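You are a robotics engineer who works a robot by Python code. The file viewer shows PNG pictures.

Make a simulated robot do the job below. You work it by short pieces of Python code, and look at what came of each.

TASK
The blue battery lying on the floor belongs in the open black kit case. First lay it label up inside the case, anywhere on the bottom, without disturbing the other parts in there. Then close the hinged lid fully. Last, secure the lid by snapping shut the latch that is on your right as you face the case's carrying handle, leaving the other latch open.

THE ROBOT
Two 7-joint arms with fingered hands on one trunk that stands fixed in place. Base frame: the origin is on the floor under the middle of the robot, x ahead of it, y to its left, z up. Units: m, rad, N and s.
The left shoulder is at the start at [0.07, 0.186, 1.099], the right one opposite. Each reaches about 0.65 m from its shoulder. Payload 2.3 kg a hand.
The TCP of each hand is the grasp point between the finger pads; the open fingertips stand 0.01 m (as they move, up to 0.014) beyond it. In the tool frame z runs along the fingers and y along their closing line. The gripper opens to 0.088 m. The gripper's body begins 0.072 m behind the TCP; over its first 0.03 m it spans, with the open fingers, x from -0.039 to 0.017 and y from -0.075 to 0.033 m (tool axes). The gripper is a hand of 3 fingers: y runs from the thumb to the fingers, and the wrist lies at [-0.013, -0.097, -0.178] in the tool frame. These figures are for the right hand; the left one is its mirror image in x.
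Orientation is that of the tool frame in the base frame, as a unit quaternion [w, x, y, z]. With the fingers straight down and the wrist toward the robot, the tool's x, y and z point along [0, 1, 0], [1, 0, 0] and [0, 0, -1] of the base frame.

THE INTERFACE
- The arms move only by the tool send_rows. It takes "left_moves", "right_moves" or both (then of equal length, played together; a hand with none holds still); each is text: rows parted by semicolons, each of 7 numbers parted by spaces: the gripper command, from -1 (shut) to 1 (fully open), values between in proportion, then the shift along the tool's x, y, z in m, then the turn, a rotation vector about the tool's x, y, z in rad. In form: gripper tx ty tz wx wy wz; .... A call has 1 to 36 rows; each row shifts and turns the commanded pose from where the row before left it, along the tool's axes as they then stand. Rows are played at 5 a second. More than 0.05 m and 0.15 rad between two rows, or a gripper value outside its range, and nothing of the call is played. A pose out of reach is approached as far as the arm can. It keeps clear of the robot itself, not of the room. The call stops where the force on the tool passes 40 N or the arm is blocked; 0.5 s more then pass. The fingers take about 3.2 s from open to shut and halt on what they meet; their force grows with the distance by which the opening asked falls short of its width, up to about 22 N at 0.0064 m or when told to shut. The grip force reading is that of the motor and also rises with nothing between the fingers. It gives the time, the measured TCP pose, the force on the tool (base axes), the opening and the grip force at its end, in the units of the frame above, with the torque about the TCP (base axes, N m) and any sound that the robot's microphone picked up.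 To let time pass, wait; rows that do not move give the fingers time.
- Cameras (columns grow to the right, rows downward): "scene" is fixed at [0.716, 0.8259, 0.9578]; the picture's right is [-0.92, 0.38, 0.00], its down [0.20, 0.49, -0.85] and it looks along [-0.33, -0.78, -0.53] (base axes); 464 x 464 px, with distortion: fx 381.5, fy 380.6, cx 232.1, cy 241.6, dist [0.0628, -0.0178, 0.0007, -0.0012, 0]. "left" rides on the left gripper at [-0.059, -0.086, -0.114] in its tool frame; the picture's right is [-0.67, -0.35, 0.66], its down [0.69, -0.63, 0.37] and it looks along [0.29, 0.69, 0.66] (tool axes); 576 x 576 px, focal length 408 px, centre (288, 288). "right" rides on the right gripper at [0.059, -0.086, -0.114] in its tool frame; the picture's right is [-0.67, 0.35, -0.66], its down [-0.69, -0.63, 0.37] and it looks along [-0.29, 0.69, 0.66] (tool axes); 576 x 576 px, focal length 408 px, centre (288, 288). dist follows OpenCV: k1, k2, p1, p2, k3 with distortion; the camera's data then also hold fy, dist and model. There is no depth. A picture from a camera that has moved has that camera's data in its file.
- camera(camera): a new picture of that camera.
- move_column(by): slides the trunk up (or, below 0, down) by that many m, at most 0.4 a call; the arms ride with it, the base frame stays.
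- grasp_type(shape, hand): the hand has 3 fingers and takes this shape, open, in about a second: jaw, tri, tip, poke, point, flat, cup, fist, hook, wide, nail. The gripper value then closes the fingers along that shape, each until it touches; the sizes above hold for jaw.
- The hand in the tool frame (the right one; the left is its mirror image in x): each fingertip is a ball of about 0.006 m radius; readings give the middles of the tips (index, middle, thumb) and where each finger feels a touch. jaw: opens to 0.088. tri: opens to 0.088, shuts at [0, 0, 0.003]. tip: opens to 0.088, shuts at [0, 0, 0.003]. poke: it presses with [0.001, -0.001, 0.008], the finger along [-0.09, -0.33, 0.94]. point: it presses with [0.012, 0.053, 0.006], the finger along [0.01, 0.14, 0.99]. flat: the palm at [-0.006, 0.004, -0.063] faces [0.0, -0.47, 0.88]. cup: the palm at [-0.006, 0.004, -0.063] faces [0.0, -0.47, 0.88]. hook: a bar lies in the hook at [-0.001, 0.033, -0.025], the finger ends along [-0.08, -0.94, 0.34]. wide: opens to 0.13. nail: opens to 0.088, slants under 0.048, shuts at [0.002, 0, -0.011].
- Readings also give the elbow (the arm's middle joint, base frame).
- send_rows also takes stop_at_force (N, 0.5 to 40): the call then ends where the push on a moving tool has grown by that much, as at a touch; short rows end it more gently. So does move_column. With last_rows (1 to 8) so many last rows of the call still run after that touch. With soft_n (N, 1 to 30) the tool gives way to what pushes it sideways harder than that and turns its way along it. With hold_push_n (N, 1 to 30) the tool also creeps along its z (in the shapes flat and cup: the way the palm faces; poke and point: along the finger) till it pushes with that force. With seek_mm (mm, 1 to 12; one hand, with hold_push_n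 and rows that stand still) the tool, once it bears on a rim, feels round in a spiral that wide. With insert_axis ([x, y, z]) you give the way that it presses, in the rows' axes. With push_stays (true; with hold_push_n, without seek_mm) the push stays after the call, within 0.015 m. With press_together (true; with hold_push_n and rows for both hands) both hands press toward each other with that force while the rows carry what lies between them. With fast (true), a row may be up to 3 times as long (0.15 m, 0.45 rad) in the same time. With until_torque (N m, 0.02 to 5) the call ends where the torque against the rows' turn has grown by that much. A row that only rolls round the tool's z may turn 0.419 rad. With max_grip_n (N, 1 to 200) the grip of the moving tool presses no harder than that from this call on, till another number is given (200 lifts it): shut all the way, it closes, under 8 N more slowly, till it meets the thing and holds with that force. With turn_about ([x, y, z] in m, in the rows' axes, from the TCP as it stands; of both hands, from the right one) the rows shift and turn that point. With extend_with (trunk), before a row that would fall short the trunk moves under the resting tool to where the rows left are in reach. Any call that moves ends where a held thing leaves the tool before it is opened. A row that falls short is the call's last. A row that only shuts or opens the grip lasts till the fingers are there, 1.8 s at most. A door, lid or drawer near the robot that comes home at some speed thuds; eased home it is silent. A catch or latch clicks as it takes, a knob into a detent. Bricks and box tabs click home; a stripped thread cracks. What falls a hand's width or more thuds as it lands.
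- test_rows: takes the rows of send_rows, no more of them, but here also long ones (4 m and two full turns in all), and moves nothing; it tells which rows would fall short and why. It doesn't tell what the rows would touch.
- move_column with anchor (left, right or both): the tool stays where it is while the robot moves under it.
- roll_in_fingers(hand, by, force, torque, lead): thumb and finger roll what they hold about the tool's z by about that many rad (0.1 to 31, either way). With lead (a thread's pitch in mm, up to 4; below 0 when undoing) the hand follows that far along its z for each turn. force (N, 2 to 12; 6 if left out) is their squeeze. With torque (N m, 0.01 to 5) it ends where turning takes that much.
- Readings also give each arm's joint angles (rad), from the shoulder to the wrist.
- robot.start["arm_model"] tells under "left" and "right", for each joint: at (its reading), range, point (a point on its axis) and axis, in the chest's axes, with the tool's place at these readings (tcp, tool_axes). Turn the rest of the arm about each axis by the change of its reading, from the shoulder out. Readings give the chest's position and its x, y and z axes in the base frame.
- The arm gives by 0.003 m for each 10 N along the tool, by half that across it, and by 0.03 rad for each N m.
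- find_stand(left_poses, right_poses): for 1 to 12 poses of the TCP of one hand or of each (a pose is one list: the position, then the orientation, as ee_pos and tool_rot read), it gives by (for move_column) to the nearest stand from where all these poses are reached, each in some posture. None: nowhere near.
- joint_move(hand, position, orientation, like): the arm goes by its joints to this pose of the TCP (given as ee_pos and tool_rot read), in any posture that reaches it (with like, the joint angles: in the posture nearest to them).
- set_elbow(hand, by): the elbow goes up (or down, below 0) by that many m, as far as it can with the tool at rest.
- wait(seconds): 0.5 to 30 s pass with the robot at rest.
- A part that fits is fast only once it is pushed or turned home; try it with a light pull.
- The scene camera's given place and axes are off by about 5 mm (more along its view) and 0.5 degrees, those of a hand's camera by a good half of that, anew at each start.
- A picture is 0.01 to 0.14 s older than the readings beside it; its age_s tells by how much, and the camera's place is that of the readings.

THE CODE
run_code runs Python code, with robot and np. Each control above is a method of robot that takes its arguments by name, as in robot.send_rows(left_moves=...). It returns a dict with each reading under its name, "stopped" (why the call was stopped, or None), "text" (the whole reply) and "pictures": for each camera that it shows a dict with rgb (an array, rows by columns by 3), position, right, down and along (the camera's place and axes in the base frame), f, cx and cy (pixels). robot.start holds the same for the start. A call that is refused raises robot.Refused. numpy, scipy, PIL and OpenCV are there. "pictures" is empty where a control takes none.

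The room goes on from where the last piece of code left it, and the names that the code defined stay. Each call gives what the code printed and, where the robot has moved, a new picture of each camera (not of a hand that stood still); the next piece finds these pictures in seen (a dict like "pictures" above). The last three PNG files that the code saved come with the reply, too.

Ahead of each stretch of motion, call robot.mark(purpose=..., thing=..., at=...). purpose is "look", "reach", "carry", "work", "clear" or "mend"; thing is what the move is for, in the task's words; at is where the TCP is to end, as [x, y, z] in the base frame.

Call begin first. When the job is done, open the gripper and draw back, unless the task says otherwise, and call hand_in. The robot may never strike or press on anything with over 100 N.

Request:
begin()

```text
The code runs in /workdir/runs/start0.
t: 0.0
left_ee_pos: [0.3092, 0.1856, 0.8051]
left_tool_rot: [0.0, 0.707, 0.707, 0.0]
left_contact_force: [0.2, 1.2, -0.6]
left_ft_torque: [0.03, 0.01, 0.0]
left_width: 0.0876
left_finger_force: 0.0
left_shape: jaw
left_fingertips: [[-0.0043, 0.0493, 0.0026], [0.0086, 0.0504, 0.0031], [0.0003, -0.05, 0.0009]]
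left_joint angles: [2.044, 0.108, -0.03, 2.519, -0.054, 1.124, -0.079]
left_elbow: [0.2823, 0.2113, 1.1818]
right_ee_pos: [0.3873, -0.0656, 0.8364]
right_tool_rot: [0.0, 0.707, 0.707, -0.002]
right_contact_force: [-0.1, 0.0, 0.2]
right_ft_torque: [-0.02, 0.0, -0.04]
right_width: 0.0877
right_finger_force: 0.1
right_shape: jaw
right_fingertips: [[0.0044, 0.0493, 0.002], [-0.0094, 0.0505, 0.0031], [-0.0001, -0.0497, 0.0008]]
right_joint angles: [2.175, -0.073, 0.473, 2.126, 0.735, 0.752, -0.534]
right_elbow: [0.2673, -0.1593, 1.2147]
trunk travel left (down, up): [-0.657, 0.183]
chest position: [0.0048, 0.0022, 1.0987]
chest axes: [[1.0, 0.0, -0.0046], [0.0, 1.0, -0.0008], [0.0046, 0.0008, 1.0]]
at 0 s; pictures: scene, right, left
```

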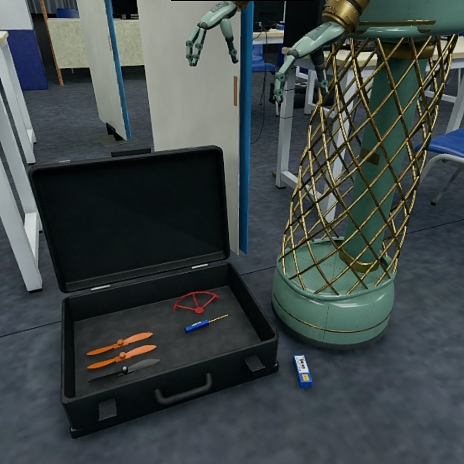

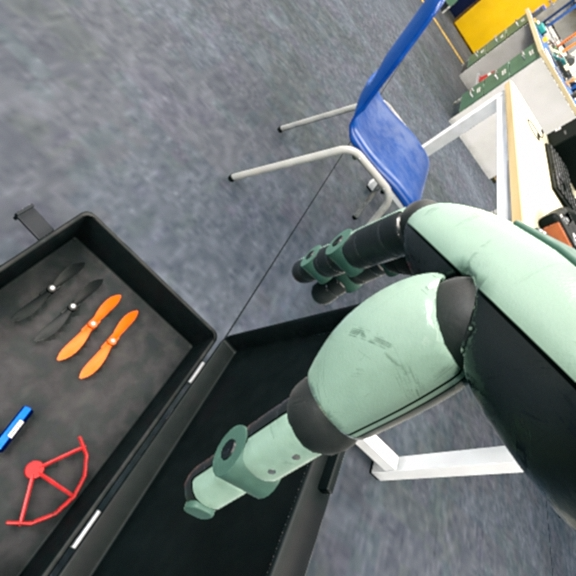

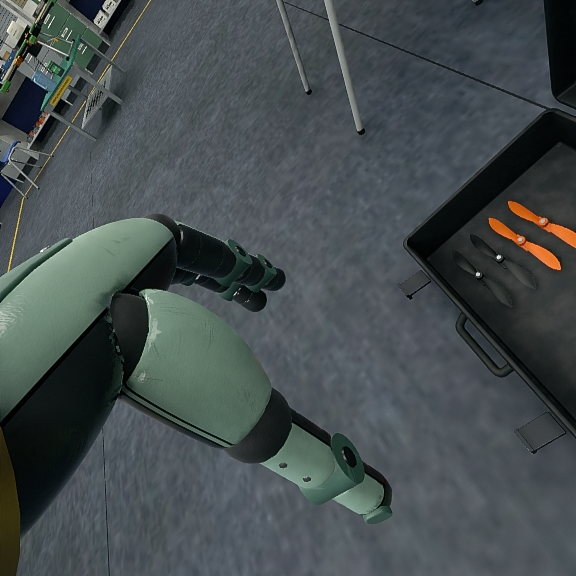

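```python
from PIL import Image
import json
S=robot.start
print(S.keys())
for k,v in S['pictures'].items():
    print(k,{a:b for a,b in v.items() if a!='rgb'})
print(json.dumps(S['arm_model'],default=str))
def crop(p,box,sc,name):
    im=Image.fromarray(p['rgb']).crop(box); im=im.resize((int(im.width*sc),int(im.height*sc)),Image.BICUBIC); im.save(name)
P0=S['pictures']
crop(P0['scene'],(0,120,340,460),3,'a.png')
crop(P0['scene'],(270,340,330,400),12,'b.png')
```

```text
dict_keys(['stopped', 'text', 't', 'left_ee_pos', 'left_tool_rot', 'left_contact_force', 'left_ft_torque', 'left_width', 'left_finger_force', 'left_shape', 'left_fingertips', 'left_joint angles', 'left_elbow', 'right_ee_pos', 'right_tool_rot', 'right_contact_force', 'right_ft_torque', 'right_width', 'right_finger_force', 'right_shape', 'right_fingertips', 'right_joint angles', 'right_elbow', 'trunk travel left (down, up)', 'chest position', 'chest axes', 'pictures', 'arm_model'])
scene {'position': array([0.716 , 0.8259, 0.9578]), 'right': array([-0.9232,  0.3844,  0.    ]), 'down': array([ 0.2036,  0.4889, -0.8483]), 'along': array([-0.326 , -0.7831, -0.5296]), 'f': 381.5, 'cx': 232.1, 'cy': 241.6, 'fy': 380.6, 'dist': array([ 0.0628, -0.0178,  0.0007, -0.0012,  0.    ]), 'model': 'radial', 'age_s': 0.04}
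right {'position': array([ 0.3008, -0.0052,  0.9513]), 'right': array([ 0.3482, -0.6695,  0.6562]), 'down': array([-0.6308, -0.6852, -0.3644]), 'along': array([ 0.6935, -0.287 , -0.6608]), 'f': 407.5, 'cx': 288.0, 'cy': 288.0, 'age_s': 0.042}
left {'position': array([0.2238, 0.1278, 0.9185]), 'right': array([-0.3505, -0.6708, -0.6535]), 'down': array([-0.63  ,  0.6852, -0.3655]), 'along': array([ 0.6931,  0.2836, -0.6628]), 'f': 407.5, 'cx': 288.0, 'cy': 288.0, 'age_s': 0.048}
{"left": {"at": [2.04308, 0.10786, -0.02967, 2.51851, -0.05358, 1.12452, -0.07767], "range": [[-1.15192, 2.96706], [-0.40143, 2.56563], [-2.56563, 2.56563], [0.03491, 2.51327], [-2.86234, 2.86234], [-2.00713, 2.00713], [-3.00197, 3.00197]], "point": [[0.0649, 0.1314, 0.0001], [0.0649, 0.1851, 0.0002], [0.1256, 0.1925, 0.0315], [0.2775, 0.2103, 0.0841], [0.2674, 0.2076, 0.0135], [0.2026, 0.1977, -0.1143], [0.2361, 0.1977, -0.1579]], "axis": [[0.0, -1.0, -0.0008], [-0.459, -0.0007, 0.8884], [-0.8833, -0.1072, -0.4564], [-0.1092, 0.9938, -0.0222], [0.4513, 0.0695, 0.8897], [0.0616, -0.997, 0.0466], [-0.6083, -0.0005, 0.7937]], "slides": [false, false, false, false, false, false, false], "tcp": [0.3009, 0.1851, -0.2913], "tool_axes": [[0.0, 1.0, 0.0007], [1.0, 0.0, 0.0082], [0.0082, 0.0007, -1.0]]}, "right": {"at": [2.17451, -0.07261, 0.47298, 2.12581, 0.73496, 0.75154, -0.53459], "range": [[-1.15192, 2.96706], [-0.40143, 2.56563], [-2.56563, 2.56563], [0.03491, 2.51327], [-2.86234, 2.86234], [-2.00713, 2.00713], [-3.00197, 3.00197]], "point": [[0.0649, -0.1331, -0.0001], [0.0649, -0.1868, -0.0001], [0.1211, -0.1818, 0.039], [0.2633, -0.1598, 0.1131], [0.2837, -0.1293, 0.0518], [0.2805, -0.0793, -0.0828], [0.314, -0.0792, -0.1264]], "axis": [[0.0, -1.0, -0.0008], [0.5716, 0.0006, -0.8206], [0.8184, 0.072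, 0.5701], [-0.3133, 0.8876, 0.3376], [-0.0218, 0.3486, -0.937], [-0.4042, -0.8603, -0.3107], [0.6084, 0.0008, -0.7937]], "slides": [false, false, false, false, false, false, false], "tcp": [0.3789, -0.0664, -0.2598], "tool_axes": [[-0.0001, 1.0, 0.0009], [1.0, 0.0001, 0.0082], [0.0082, 0.0009, -1.0]]}}
at 0 s; pictures: a.png, b.png
```

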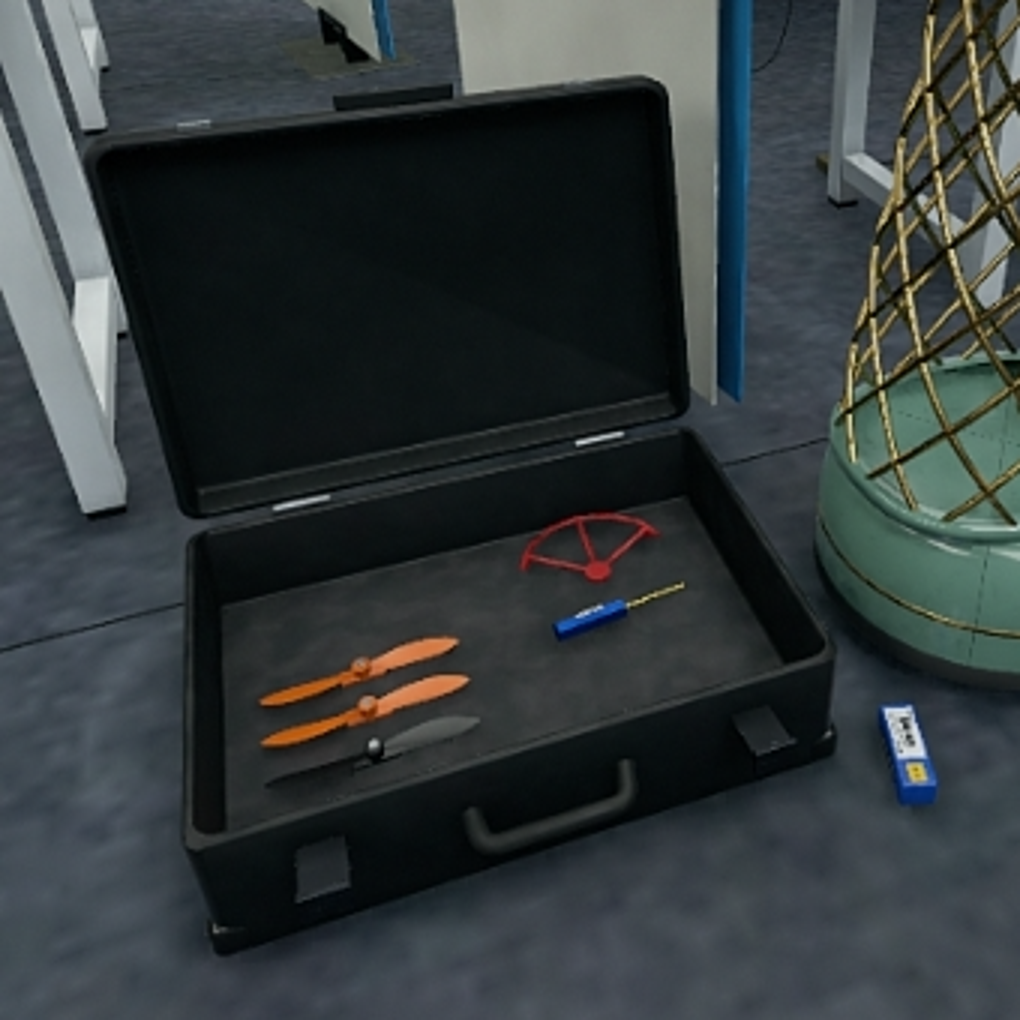

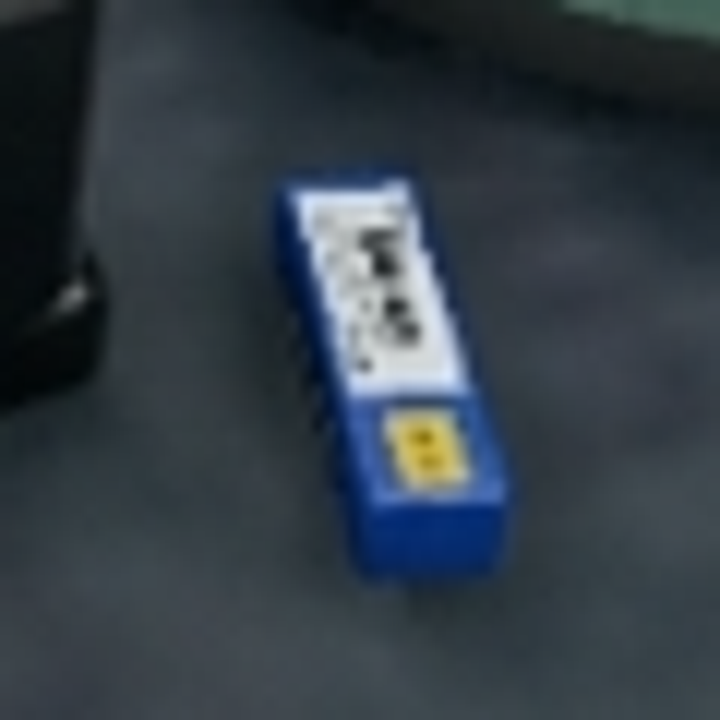

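```python
import cv2
from scipy.spatial.transform import Rotation as Rot
np.set_printoptions(precision=4,suppress=True)
def ray(p,u,v):
    fy=p.get('fy',p['f'])
    if 'dist' in p:
        K=np.array([[p['f'],0,p['cx']],[0,fy,p['cy']],[0,0,1.]])
        x,y=cv2.undistortPoints(np.array([[[u,v]]],float),K,np.array(p['dist'])).ravel()
    else: x=(u-p['cx'])/p['f']; y=(v-p['cy'])/fy
    d=x*p['right']+y*p['down']+p['along']; return np.array(p['position']),d/np.linalg.norm(d)
def onz(p,u,v,z):
    o,d=ray(p,u,v); return o+d*(z-o[2])/d[2]
def proj(p,X):
    X=np.array(X,float)-p['position']; x=X@p['right']/(X@p['along']); y=X@p['down']/(X@p['along'])
    if 'dist' in p:
        k1,k2,p1,p2,k3=p['dist']; r=x*x+y*y; c=1+k1*r+k2*r*r+k3*r**3
        x,y=x*c+2*p1*x*y+p2*(r+2*x*x), y*c+p1*(r+2*y*y)+2*p2*x*y
    return np.array([p['cx']+p['f']*x,p['cy']+p.get('fy',p['f'])*y])
def tri(*obs):
    A=np.zeros((3,3));b=np.zeros(3)
    for p,u,v in obs:
        o,d=ray(p,u,v); M=np.eye(3)-np.outer(d,d); A+=M;b+=M@o
    X=np.linalg.solve(A,b); return X,[np.round(proj(p,X)-[u,v],1) for p,u,v in obs]
from PIL import ImageDraw
def view(p,box,sc,name,gam=0.55,pts=None,lines=None,step=20):
    a=(255*(p['rgb']/255.)**gam).astype(np.uint8)
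    im=Image.fromarray(a).crop(box); im=im.resize((int(im.width*sc),int(im.height*sc)),Image.BICUBIC)
    d=ImageDraw.Draw(im)
    T=lambda uv:((uv[0]-box[0]+.5)*sc,(uv[1]-box[1]+.5)*sc)
    for u in range((box[0]//step+1)*step,box[2],step):
        x=T((u,0))[0]; d.line([(x,0),(x,8)],fill='yellow'); d.text((x+2,8),str(u),fill='yellow')
    for v in range((box[1]//step+1)*step,box[3],step):
        y=T((0,v))[1]; d.line([(0,y),(8,y)],fill='yellow'); d.text((10,y-4),str(v),fill='yellow')
    for X in (pts or []):
        x,y=T(proj(p,X)); d.ellipse([x-3,y-3,x+3,y+3],outline='red')
    for L in (lines or []):
        d.line([T(proj(p,X)) for X in L],fill='lime')
    im.save(name)
view(P0['scene'],(20,130,300,450),3.6,'a.png')
view(P0['left'],(380,0,576,470),2.6,'b.png')
view(P0['right'],(0,190,380,576),3,'c.png')
```

```text
at 0 s; pictures: a.png, b.png, c.png
```

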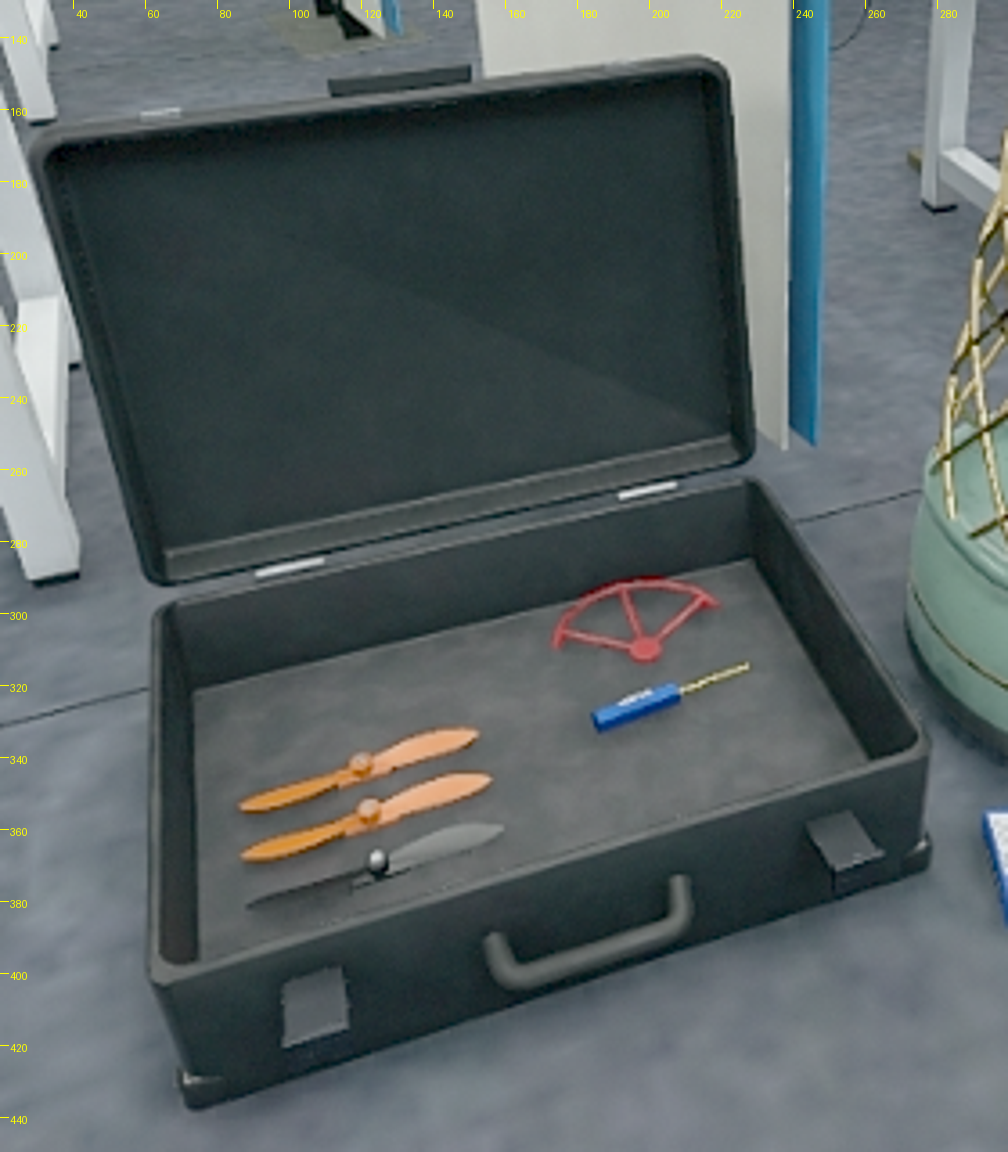

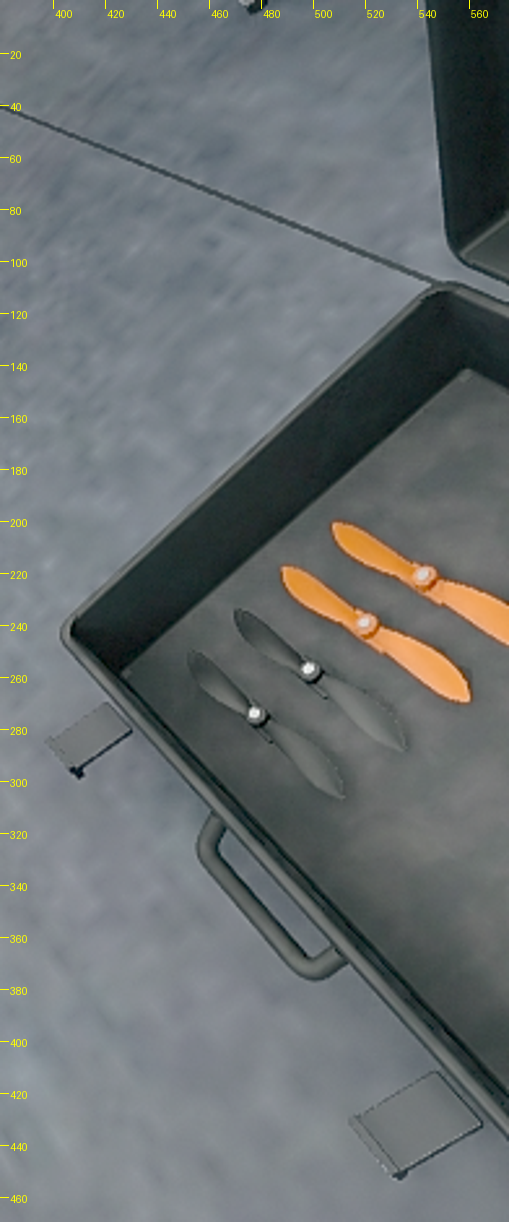

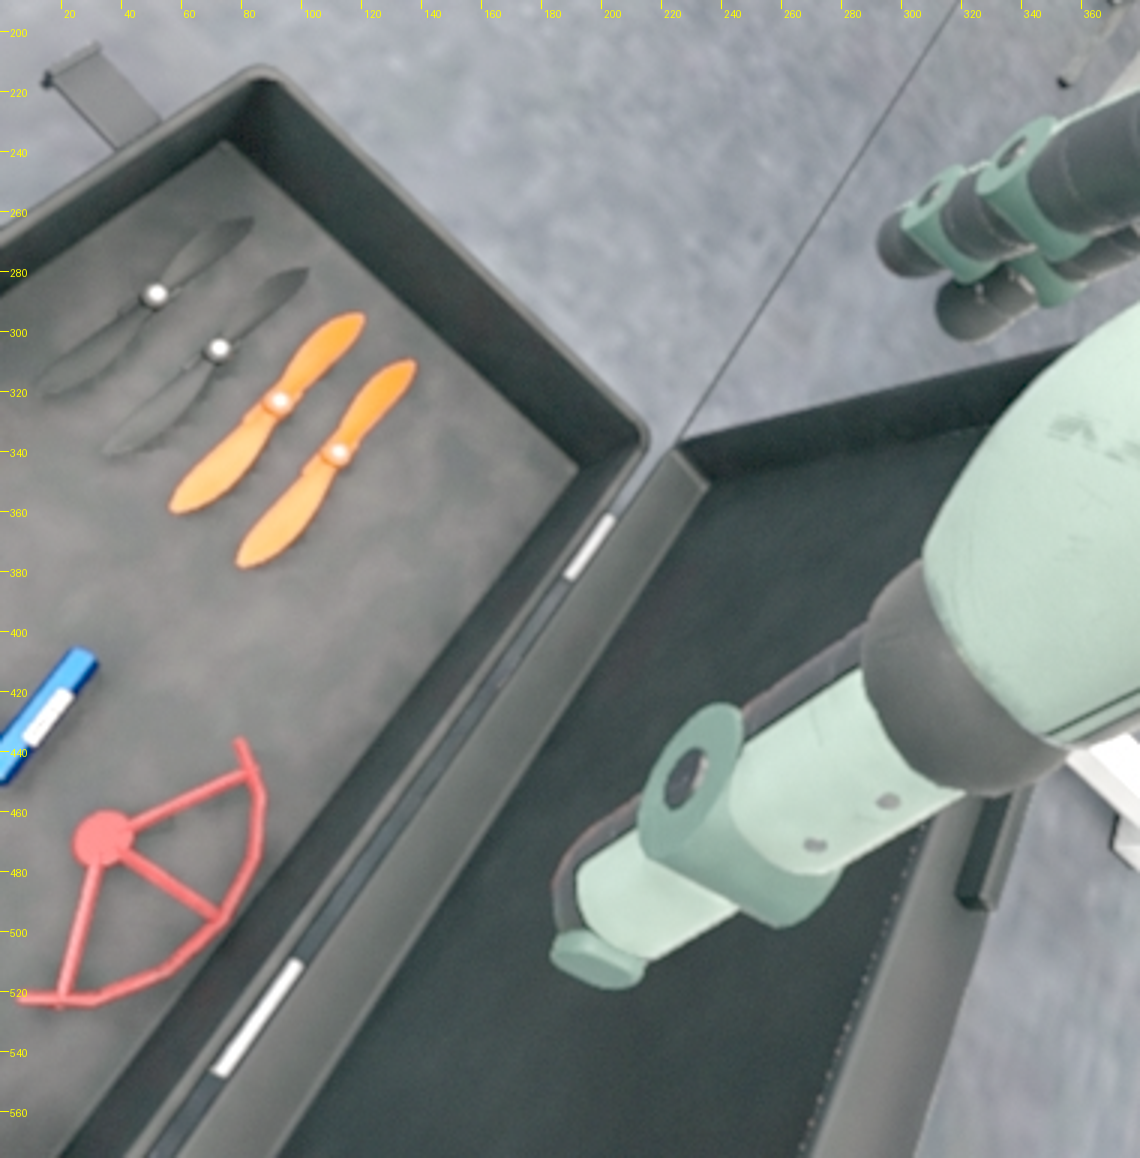

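```python
sc0,l0,r0=P0['scene'],P0['left'],P0['right']
A=lambda x,y:(sc0,20+x/3.6-.5,130+y/3.6-.5)
B=lambda x,y:(l0,380+x/2.6-.5,y/2.6-.5)
C=lambda x,y:(r0,x/3-.5,190+y/3-.5)
for n,o in dict(hub1=(A(361,764),B(425,575),C(339,452)),hub2=(A(369,810),B(365,622),C(280,401)),hub3=(A(378,859),B(309,669),C(219,348)),
  rimFL=(A(150,980),B(60,632),C(262,64)),rimBL=(A(153,606),B(445,282),C(652,434)),
  floorBL=(A(193,690),B(468,369),C(578,467)),floorFL=(B(120,675),C(224,142)),
  hingeA1=(A(256,574),C(610,517)),hingeA2=(A(324,562),C(568,577)),hingeB1=(A(619,497),C(297,962)),hingeB2=(A(677,486),C(218,1075)),
  latch1a=(A(283,1047),B(48,740),C(98,45)),latch1b=(A(350,1028),B(78,772),C(48,78)),
  latch1c=(A(285,985),B(107,703)),latch1d=(A(342,967),B(131,732)),
  l2a=(A(836,872),B(350,1120)),l2b=(A(884,855),B(397,1175)),l2c=(A(806,823),B(437,1072)),l2d=(A(850,811),B(482,1124)),
  redhub=(A(646,648),C(103,837)),tab=(A(470,66),C(992,908)),
  ).items(): print(n,*tri(*o))
for n,(x,y,z) in dict(FRb=(930,868,0),FLb=(190,1110,0),FR=(930,745,.125),BR=(757,477,.125)).items(): print(n,onz(*A(x,y),z))
D=lambda x,y:(sc0,270+x/12-.5,340+y/12-.5)
for x,y,z in [(360,580,0),(500,575,0),(365,503,.025),(512,497,.025),(280,180,.025),(415,172,.025)]: print(onz(*D(x,y),z))
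```

```text
hub1 [ 0.711  -0.082   0.0698] [array([0. , 0.1]), array([-0.7, -0.8]), array([-0.6,  0.6])]
hub2 [ 0.7126 -0.0274  0.0712] [array([-0. ,  0.1]), array([-0.4, -0.5]), array([-0.4,  0.4])]
hub3 [0.7135 0.0271 0.0725] [array([0.1, 0.2]), array([-0.5, -0.7]), array([-0.5,  0.5])]
rimFL [0.8599 0.1444 0.154 ] [array([2.1, 1.1]), array([-0.9, -1.6]), array([0.8, 0.2])]
rimBL [ 0.8463 -0.2476  0.1566] [array([1.4, 1. ]), array([-1.7, -2.1]), array([0.3, 0.6])]
floorBL [ 0.8349 -0.2364  0.0642] [array([0.7, 0.6]), array([-1. , -1.6]), array([-0.3,  0.5])]
floorFL [0.8611 0.1371 0.0379] [array([-0.6, -0.2]), array([-0.2,  0.5])]
hingeA1 [ 0.7625 -0.2524  0.1657] [array([0.3, 0.2]), array([ 0.4, -0.2])]
hingeA2 [ 0.7051 -0.251   0.163 ] [array([0. , 0.1]), array([ 0.1, -0. ])]
hingeB1 [ 0.4274 -0.2409  0.1654] [array([-0.,  0.]), array([-0. ,  0.1])]
hingeB2 [ 0.3683 -0.2395  0.1634] [array([-0.1, -0. ]), array([-0.3,  0.3])]
latch1a [0.7894 0.2162 0.1422] [array([1. , 0.6]), array([-0.7, -1.4]), array([-0.2,  0.5])]
latch1b [0.7492 0.2159 0.1369] [array([1. , 0.6]), array([-1.3, -1.7]), array([-0.5,  1.1])]
latch1c [0.7854 0.1587 0.1269] [array([0.8, 0.5]), array([-0.3, -1. ])]
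latch1d [0.748  0.1605 0.1269] [array([1.1, 0.6]), array([-0.4, -1.4])]
l2a [0.4119 0.2292 0.1412] [array([0.1, 0.1]), array([-0.1, -0.2])]
l2b [0.3731 0.2289 0.1412] [array([0.1, 0. ]), array([-0.1, -0.2])]
l2c [0.409  0.1703 0.1286] [array([0.1, 0.1]), array([-0.1, -0.3])]
l2d [0.3728 0.1722 0.128 ] [array([0.1, 0. ]), array([-0.1, -0.2])]
redhub [ 0.4417 -0.1291  0.0672] [array([-0.2, -0. ]), array([-0.3,  0.2])]
tab [ 0.5027 -0.3462  0.5741] [array([0.2, 0.2]), array([ 0.6, -0.3])]
FRb [0.284  0.1524 0.    ]
FLb [0.8695 0.1304 0.    ]
FR [0.2819 0.1326 0.125 ]
BR [ 0.2678 -0.2736  0.125 ]
[0.2549 0.2301 0.    ]
[0.2226 0.2417 0.    ]
[0.2545 0.2276 0.025 ]
[0.2208 0.2394 0.025 ]
[0.2228 0.1339 0.025 ]
[0.189  0.1448 0.025 ]
at 0 s; pictures: none, as the robot has not moved
```

```python
for n,(u,v,z) in dict(part1=(238,254,0),part2=(246,253,0),tleg=(35,290,0),leg2=(280,187,0),sd1=(184.5,330,.06),sd2=(227,314.5,.06),base1=(335,350,0),base2=(300,343,0),base3=(375,340,0),base4=(277,322,0)).items(): print(n,onz(sc0,u,v,z))
view(sc0,(130,0,464,360),3,'a.png',gam=.8)
view(r0,(260,420,380,576),7,'b.png',step=10)
view(sc0,(90,130,230,180),8,'c.png',step=10)
```

```text
part1 [ 0.1425 -0.4825  0.    ]
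part2 [ 0.1059 -0.4761  0.    ]
tleg [ 0.9692 -0.5565  0.    ]
leg2 [-0.3892 -1.0633  0.    ]
sd1 [ 0.5126 -0.0622  0.06  ]
sd2 [ 0.3592 -0.076   0.06  ]
base1 [0.0739 0.1505 0.    ]
base2 [ 0.1629  0.0821 -0.    ]
base3 [-0.0747  0.164   0.    ]
base4 [ 0.1865 -0.0331  0.    ]
at 0 s; pictures: a.png, b.png, c.png
```

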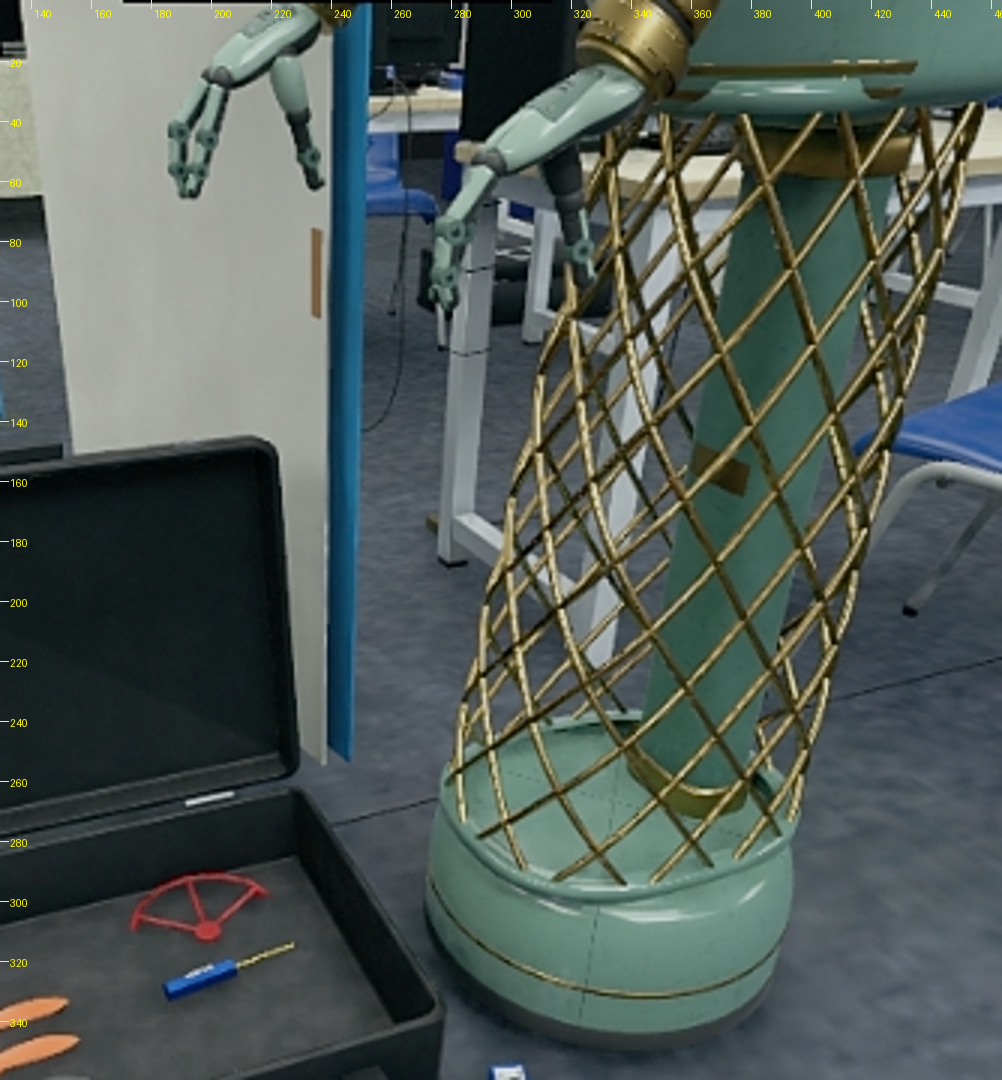

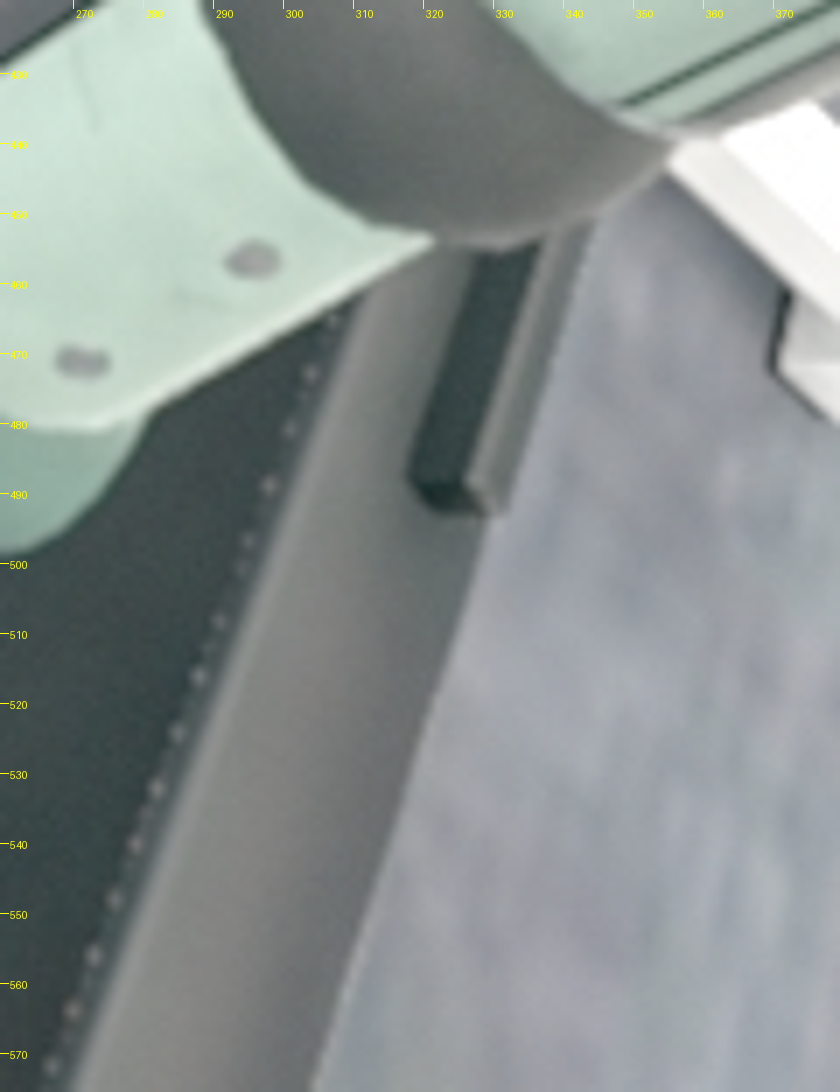

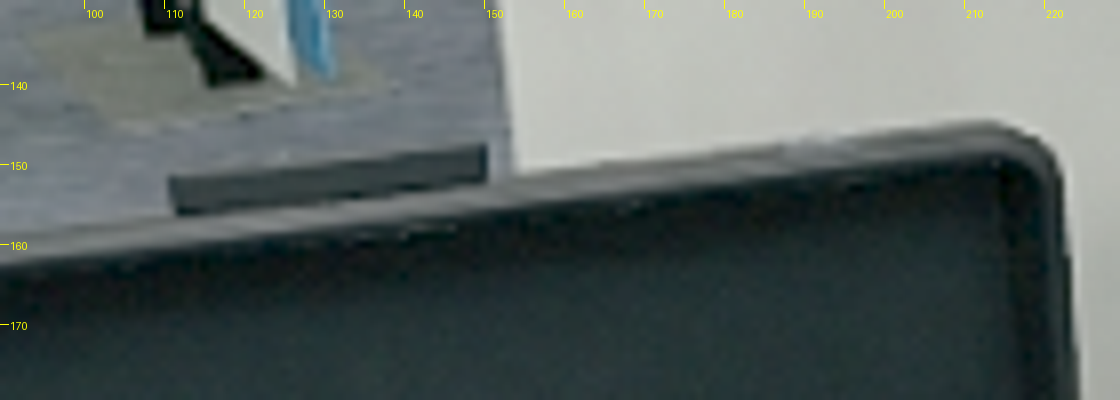

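```python
from scipy.spatial.transform import Slerp
from scipy.optimize import least_squares
from scipy.interpolate import CubicSpline, PchipInterpolator
AM=S['arm_model']
def q2R(q): return Rot.from_quat([q[1],q[2],q[3],q[0]]).as_matrix()
def R2q(R): q=Rot.from_matrix(R).as_quat(); return [float(q[3]),float(q[0]),float(q[1]),float(q[2])]
unit=lambda v:np.array(v,float)/np.linalg.norm(v)
def rv(ax,deg): return Rot.from_rotvec(unit(ax)*np.radians(deg)).as_matrix()
def Rzy(z,y):
    z=unit(z); y=np.array(y,float); y=unit(y-z*(y@z)); return np.c_[np.cross(y,z),y,z]
RD=Rzy([0,0,-1],[1,0,0])
def fk(h,q,cz):
    m=AM[h]; R=np.eye(3); t=np.zeros(3); pts=[]
    for i in range(7):
        p=np.array(m['point'][i]); pts.append(R@p+t)
        Ri=Rot.from_rotvec(unit(m['axis'][i])*(q[i]-m['at'][i])).as_matrix()
        t=R@(p-Ri@p)+t; R=R@Ri
    Cx=np.array(S['chest axes']).T; c=np.array([.0048,.0022,cz])
    return Cx@(R@m['tcp']+t)+c, Cx@R@np.array(m['tool_axes']).T, [Cx@p+c for p in pts]
def ik(h,p,R,cz,q0,w=0.003):
    lo,hi=np.array(AM[h]['range']).T; q0=np.clip(q0,lo+.021,hi-.021)
    def f(q):
        a,b,_=fk(h,q,cz); return np.r_[a-p,0.2*Rot.from_matrix(b@R.T).as_rotvec(),w*(q-q0)]
    s=least_squares(f,q0,bounds=(lo+.02,hi-.02)); return s.x,np.linalg.norm(s.fun[:6])
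last=S
def pose(h): return np.array(last[h+'_ee_pos']),q2R(last[h+'_tool_rot'])
def rows(start,path,g):
    p,R=start; out=[]; g=np.broadcast_to(g,(len(path),))
    for (p1,R1),gi in zip(path,g):
        out.append('%.3f '%gi+' '.join('%.5f'%x for x in np.r_[R.T@(p1-p),Rot.from_matrix(R.T@R1).as_rotvec()])); p,R=p1,R1
    return '; '.join(out)
def spline(keys,n,ts=None,ease=True):
    P=np.array([k[0] for k in keys],float); Rs=Rot.from_matrix([k[1] for k in keys])
    if ts is None:
        d=[max(np.linalg.norm(P[i+1]-P[i]),0.25*(Rs[i+1]*Rs[i].inv()).magnitude(),1e-4) for i in range(len(P)-1)]; ts=np.r_[0,np.cumsum(d)]
    ts=np.array(ts,float)/ts[-1]; s=np.arange(1,n+1)/n
    if ease: s=0.5*s+0.5*(3*s**2-2*s**3)
    s=np.clip(s,0,1); c=PchipInterpolator(ts,P); sl=Slerp(ts,Rs)
    return [(c(x),sl(x).as_matrix()) for x in s]
def sim(h,path,cz,q0,every=3):
    q=np.array(q0)
    for i,(p,R) in enumerate(path):
        q,e=ik(h,p,R,cz,q); pts=fk(h,q,cz)[2]
        if i%every==0 or i==len(path)-1 or e>.002: print(i,np.round(p,3),'err %.4f'%e,'q',np.round(q,2),'elb',np.round(pts[3],2),'wr',np.round(pts[5],2))
    return q
bat=np.array([.222,.186,.02]); byaw=-18.7
Rg=rv([0,0,1],byaw)@rv([1,0,0],-15)@RD
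Rp=rv([0,0,1],-2)@rv([1,0,0],-15)@RD
print(Rg)
print(robot.find_stand(left_poses=[list(bat)+R2q(Rg),[.43,.04,.068]+R2q(Rp)]))
print(onz(sc0,126,140,0.03),onz(sc0,100,118,0.03))
view(sc0,(80,90,150,160),10,'a.png',step=10)
CZ=.53; dz=np.array([0,0,1.0987-CZ])
Rr=rv([0,0,1],-20)@rv([0,1,0],-25)@RD
qr=sim('right',spline([pose('right'),(np.array([.45,-.33,.62])+dz,Rr)],12),1.0987,S['right_joint angles'])
qr2=sim('right',spline([(np.array([.45,-.33,.62]),Rr),([.45,-.39,.58],Rr),([.45,-.39,.52],Rr),([.45,-.2,.52],Rr)],12),CZ,qr)
ql=sim('left',spline([(pose('left')[0]-dz,RD),(bat+[0,.04,.18],Rg),(bat,Rg),(bat+[0,0,.2],Rg),([.43,.04,.22],Rp),([.43,.04,.068],Rp)],24),CZ,S['left_joint angles'])
```

```text
[[ 0.3097  0.9472 -0.083 ]
 [ 0.9149 -0.3206 -0.2452]
 [-0.2588  0.     -0.9659]]
{'stopped': None, 'text': 'by: -0.6', 'by': -0.6, 'pictures': {}}
[ 0.3341 -2.2709  0.03  ] [ 0.4421 -3.032   0.03  ]
0 [ 0.391 -0.079  0.855] err 0.0000 q [ 2.25 -0.03  0.45  2.15  0.75  0.72 -0.56] elb [ 0.26 -0.17  1.23] wr [ 0.29 -0.09  1.03]
3 [ 0.406 -0.144  0.941] err 0.0000 q [ 2.64  0.12  0.29  2.3   0.8   0.57 -0.68] elb [ 0.2  -0.21  1.29] wr [ 0.29 -0.14  1.11]
6 [ 0.425 -0.225  1.049] err 0.0003 q [ 2.95  0.67  0.34  2.21  1.27  0.8  -1.56] elb [ 0.13 -0.32  1.28] wr [ 0.29 -0.21  1.2 ]
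9 [ 0.442 -0.298  1.146] err 0.0000 q [ 2.95  1.01  0.66  1.91  1.37  1.15 -2.07] elb [ 0.11 -0.37  1.23] wr [ 0.29 -0.26  1.27]
11 [ 0.45  -0.33   1.189] err 0.0000 q [ 2.95  1.    0.71  1.72  1.41  1.17 -2.23] elb [ 0.11 -0.37  1.23] wr [ 0.29 -0.29  1.31]
0 [ 0.45  -0.351  0.614] err 0.0000 q [ 2.94  1.06  0.71  1.7   1.38  1.16 -2.3 ] elb [ 0.11 -0.38  0.65] wr [ 0.29 -0.31  0.73]
3 [ 0.45  -0.39   0.554] err 0.0000 q [ 2.94  1.31  0.63  1.8   1.19  1.09 -2.34] elb [ 0.1 -0.4  0.6] wr [ 0.29 -0.35  0.67]
6 [ 0.45  -0.366  0.52 ] err 0.0000 q [ 2.89  1.35  0.6   1.96  1.05  1.1  -2.15] elb [ 0.1  -0.4   0.59] wr [ 0.29 -0.32  0.64]
9 [ 0.45  -0.264  0.52 ] err 0.0000 q [ 2.73  0.99  0.72  2.15  1.05  1.21 -1.65] elb [ 0.14 -0.37  0.65] wr [ 0.29 -0.22  0.64]
11 [ 0.45 -0.2   0.52] err 0.0000 q [ 2.64  0.73  0.84  2.15  1.12  1.28 -1.42] elb [ 0.17 -0.33  0.68] wr [ 0.29 -0.16  0.64]
0 [0.285 0.198 0.233] err 0.0090 q [ 2.    0.24 -0.16  2.49 -0.33  1.12 -0.08] elb [0.28 0.24 0.6 ] wr [0.2  0.23 0.41]
1 [0.257 0.211 0.225] err 0.0073 q [ 1.93  0.37 -0.32  2.49 -0.64  1.2  -0.09] elb [0.27 0.28 0.58] wr [0.17 0.26 0.4 ]
3 [0.222 0.226 0.198] err 0.0000 q [ 1.75  0.51 -0.45  2.31 -1.07  1.25 -0.03] elb [0.26 0.31 0.54] wr [0.15 0.31 0.37]
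6 [0.222 0.198 0.066] err 0.0000 q [ 1.14  0.42 -0.03  1.73 -0.84  1.19  0.01] elb [0.25 0.28 0.42] wr [0.15 0.28 0.23]
9 [0.222 0.186 0.071] err 0.0000 q [ 1.16  0.4  -0.02  1.78 -0.8   1.2  -0.02] elb [0.25 0.28 0.42] wr [0.15 0.27 0.24]
12 [0.222 0.186 0.22 ] err 0.0016 q [ 1.8   0.38 -0.38  2.49 -0.92  1.31 -0.1 ] elb [0.28 0.28 0.56] wr [0.15 0.27 0.39]
15 [0.343 0.101 0.22 ] err 0.0000 q [ 1.97  0.06  0.1   2.23 -0.29  0.89  0.12] elb [0.29 0.2  0.6 ] wr [0.26 0.17 0.39]
18 [0.43  0.04  0.219] err 0.0000 q [ 1.95 -0.19  0.21  1.78  0.04  0.52  0.21] elb [0.29 0.14 0.59] wr [0.34 0.1  0.39]
21 [0.43  0.04  0.132] err 0.0000 q [ 1.56 -0.19  0.14  1.44  0.    0.56  0.19] elb [0.29 0.14 0.51] wr [0.34 0.1  0.3 ]
23 [0.43  0.04  0.068] err 0.0000 q [ 1.24 -0.18  0.11  1.04 -0.04  0.46  0.18] elb [0.27 0.14 0.44] wr [0.34 0.1  0.24]
at 0 s; pictures: scene, a.png
```

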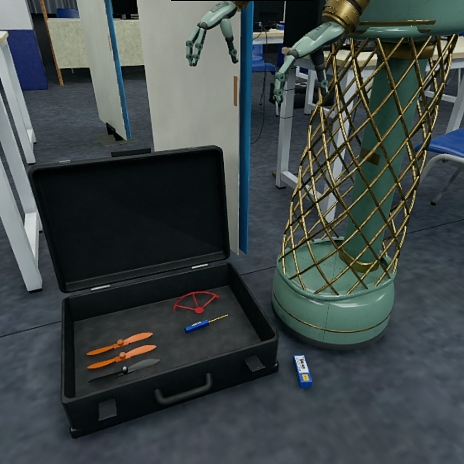

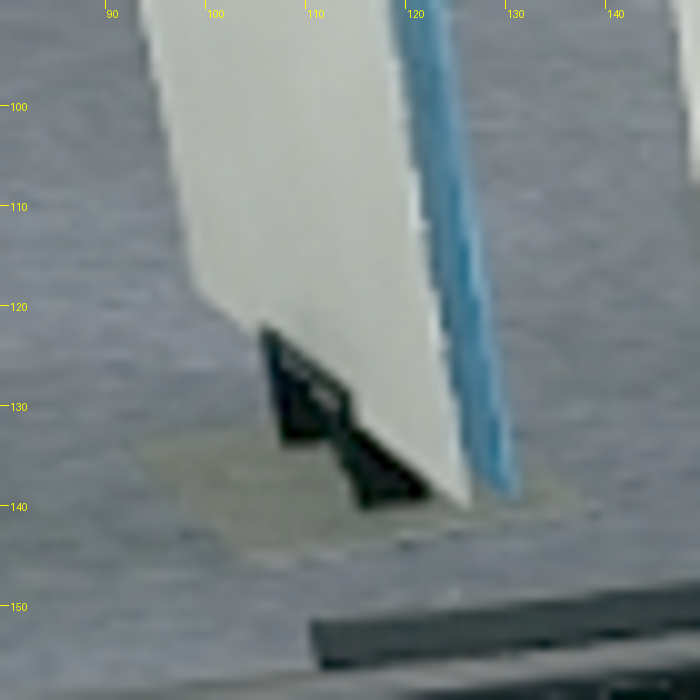

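```python
dz=np.array([0,0,.58])
Rr=rv([0,0,1],-35)@rv([0,1,0],-20)@RD
pl=spline([pose('left'),(bat+[0,.04,.12]+dz,Rg)],10)
pr=spline([pose('right'),(np.array([.43,-.19,.40])+dz,Rr)],10)
ql=sim('left',pl,1.0987,S['left_joint angles']); qr=sim('right',pr,1.0987,S['right_joint angles'])
L=rows(pose('left'),pl,np.linspace(.9,.4,10)); Rm=rows(pose('right'),pr,1)
print(robot.test_rows(left_moves=L,right_moves=Rm))
```

```text
0 [0.304 0.188 0.8  ] err 0.0002 q [ 2.02  0.13 -0.05  2.49 -0.11  1.12 -0.08] elb [0.28 0.22 1.18] wr [0.21 0.21 0.98]
3 [0.276 0.201 0.773] err 0.0000 q [ 1.85  0.28 -0.19  2.43 -0.45  1.21 -0.09] elb [0.29 0.26 1.14] wr [0.19 0.24 0.95]
6 [0.244 0.216 0.742] err 0.0000 q [ 1.65  0.42 -0.29  2.27 -0.79  1.26 -0.05] elb [0.28 0.29 1.09] wr [0.16 0.28 0.91]
9 [0.222 0.226 0.72 ] err 0.0000 q [ 1.51  0.48 -0.32  2.11 -0.99  1.29  0.  ] elb [0.27 0.3  1.06] wr [0.15 0.31 0.89]
0 [ 0.39  -0.074  0.846] err 0.0000 q [ 2.21 -0.07  0.46  2.13  0.77  0.74 -0.54] elb [ 0.26 -0.16  1.22] wr [ 0.29 -0.08  1.02]
3 [ 0.403 -0.112  0.89 ] err 0.0000 q [ 2.38 -0.03  0.44  2.21  0.91  0.82 -0.51] elb [ 0.24 -0.17  1.25] wr [ 0.29 -0.09  1.05]
6 [ 0.419 -0.158  0.943] err 0.0000 q [ 2.55 -0.01  0.39  2.24  1.1   0.87 -0.54] elb [ 0.21 -0.17  1.28] wr [ 0.29 -0.11  1.09]
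9 [ 0.43 -0.19  0.98] err 0.0000 q [ 2.65 -0.    0.35  2.21  1.24  0.91 -0.6 ] elb [ 0.2  -0.18  1.29] wr [ 0.3  -0.11  1.11]
{'stopped': None, 'text': 'every row is in reach\nleft fingertips at the last pose, as now bent (base frame): [[0.265, 0.205, 0.719], [0.27, 0.218, 0.715], [0.173, 0.242, 0.719]]\nright fingertips at the last pose, as now bent (base frame): [[0.469, -0.214, 0.995], [0.462, -0.226, 0.994], [0.39, -0.164, 0.962]]', 'every row is in reach': '', 'left fingertips at the last pose, as now bent (base frame)': [[0.265, 0.205, 0.719], [0.27, 0.218, 0.715], [0.173, 0.242, 0.719]], 'right fingertips at the last pose, as now bent (base frame)': [[0.469, -0.214, 0.995], [0.462, -0.226, 0.994], [0.39, -0.164, 0.962]], 'pictures': {}}
at 0 s; pictures: scene
```

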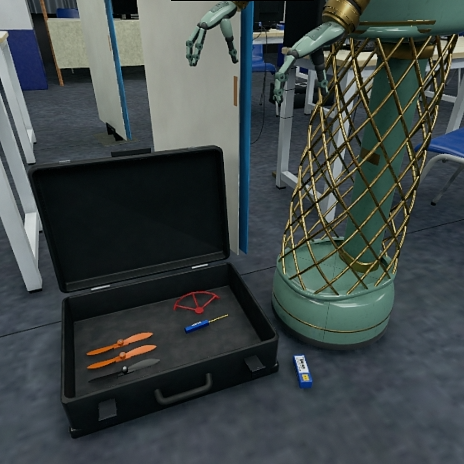

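```python
def rep(r,hs=('left','right')):
    global last; last={**last,**r}
    print('t',r.get('t'),'stopped',r['stopped'],'chest',r.get('chest position'),{k:v for k,v in r.items() if k not in S and k!='text'})
    for h in hs:
        if h+'_ee_pos' in r: print(h,r[h+'_ee_pos'],r[h+'_tool_rot'],'F',r[h+'_contact_force'],'w',r[h+'_width'],r[h+'_finger_force'],'elb',r[h+'_elbow'],'q',r[h+'_joint angles'])
robot.mark(purpose='reach',thing='blue battery',at=bat.tolist())
r=robot.send_rows(left_moves=L,right_moves=Rm); rep(r); print(r['pictures'].keys())
cmd={'left':pl[-1],'right':pr[-1]}
def snap(): return {c:robot.camera(camera=c)['pictures'][c] for c in ('scene','left','right')}
P1=snap()
if not r['stopped']:
    rep(robot.move_column(by=-0.4))
P2=snap()
Image.fromarray(np.hstack([P1['left']['rgb'],P1['right']['rgb']])).save('a.png')
```

```text
t 3.2 stopped None chest [0.0038, 0.0012, 1.0998] {"left joints allow a turn about the tool's z of": [4.887, -5.585], "right joints allow a turn about the tool's z of": [5.236, -4.538]}
left [0.2218, 0.2252, 0.7181] [0.076, 0.804, 0.58, -0.105] F [-0.4, -0.1, 0.2] w 0.063 0.1 elb [0.2663, 0.3016, 1.0641] q [1.496, 0.497, -0.314, 2.114, -0.99, 1.293, -0.014]
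right [0.4269, -0.1903, 0.9798] [0.153, 0.874, 0.455, 0.079] F [0.5, -0.3, 0.3] w 0.0877 0.0 elb [0.1959, -0.1756, 1.2918] q [2.672, -0.014, 0.349, 2.241, 1.236, 0.904, -0.569]
dict_keys([])
t 8.8 stopped None chest [0.0027, 0.001, 0.7002] {}
left [0.2216, 0.2257, 0.3191] [0.076, 0.804, 0.58, -0.105] F [-0.2, 0.6, -0.1] w 0.063 0.1 elb [0.2667, 0.3023, 0.665] q [1.496, 0.494, -0.314, 2.112, -0.986, 1.293, -0.01]
right [0.4275, -0.191, 0.5793] [0.153, 0.874, 0.455, 0.079] F [-0.2, -0.5, 0.0] w 0.0877 0.0 elb [0.1966, -0.1767, 0.8935] q [2.663, 0.002, 0.354, 2.236, 1.23, 0.916, -0.579]
at 9 s; pictures: scene, right, left, a.png
```

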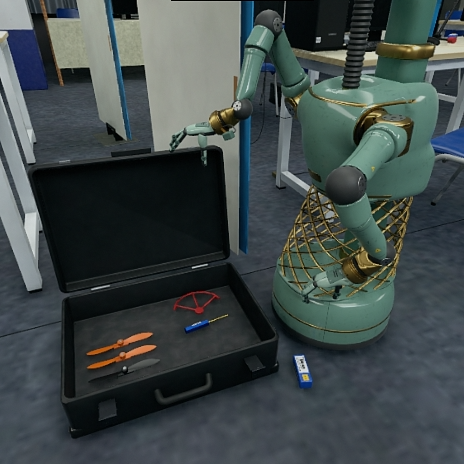

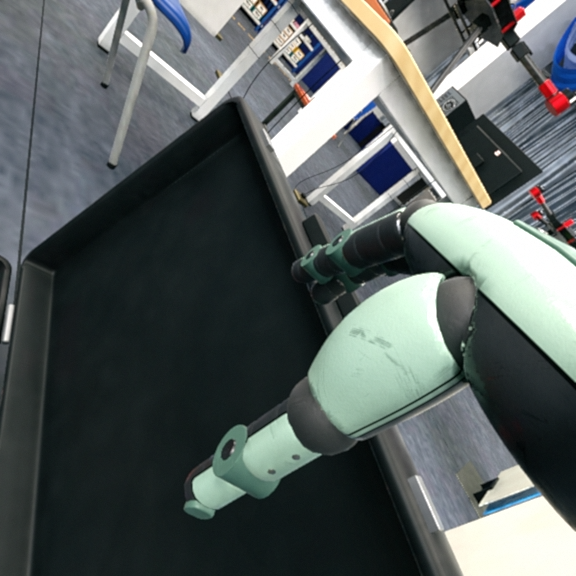

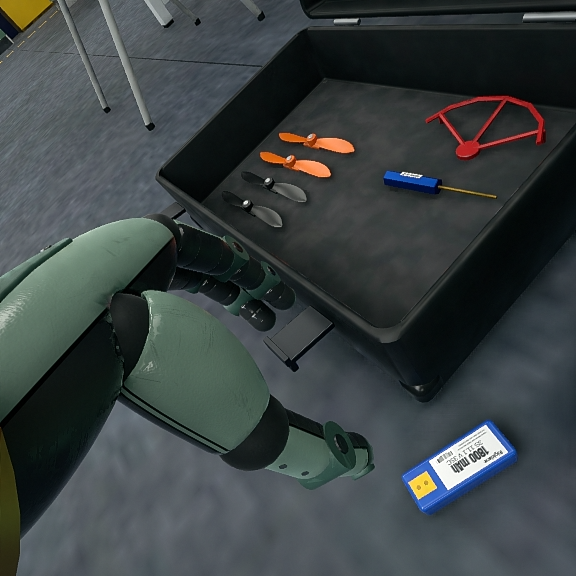

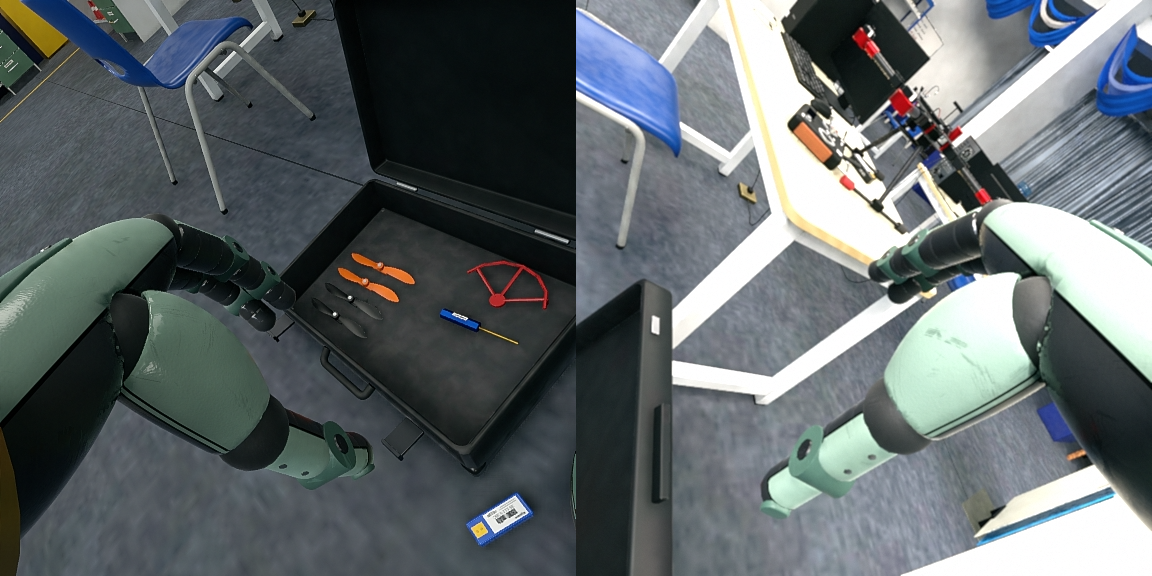

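```python
l1,l2,r1,r2=P1['left'],P2['left'],P1['right'],P2['right']
view(l2,(250,280,530,530),4,'a.png')
view(l1,(370,400,550,560),6,'b.png')
view(r1,(0,270,120,576),4,'c.png')
```

```text
at 9 s; pictures: a.png, b.png, c.png
```

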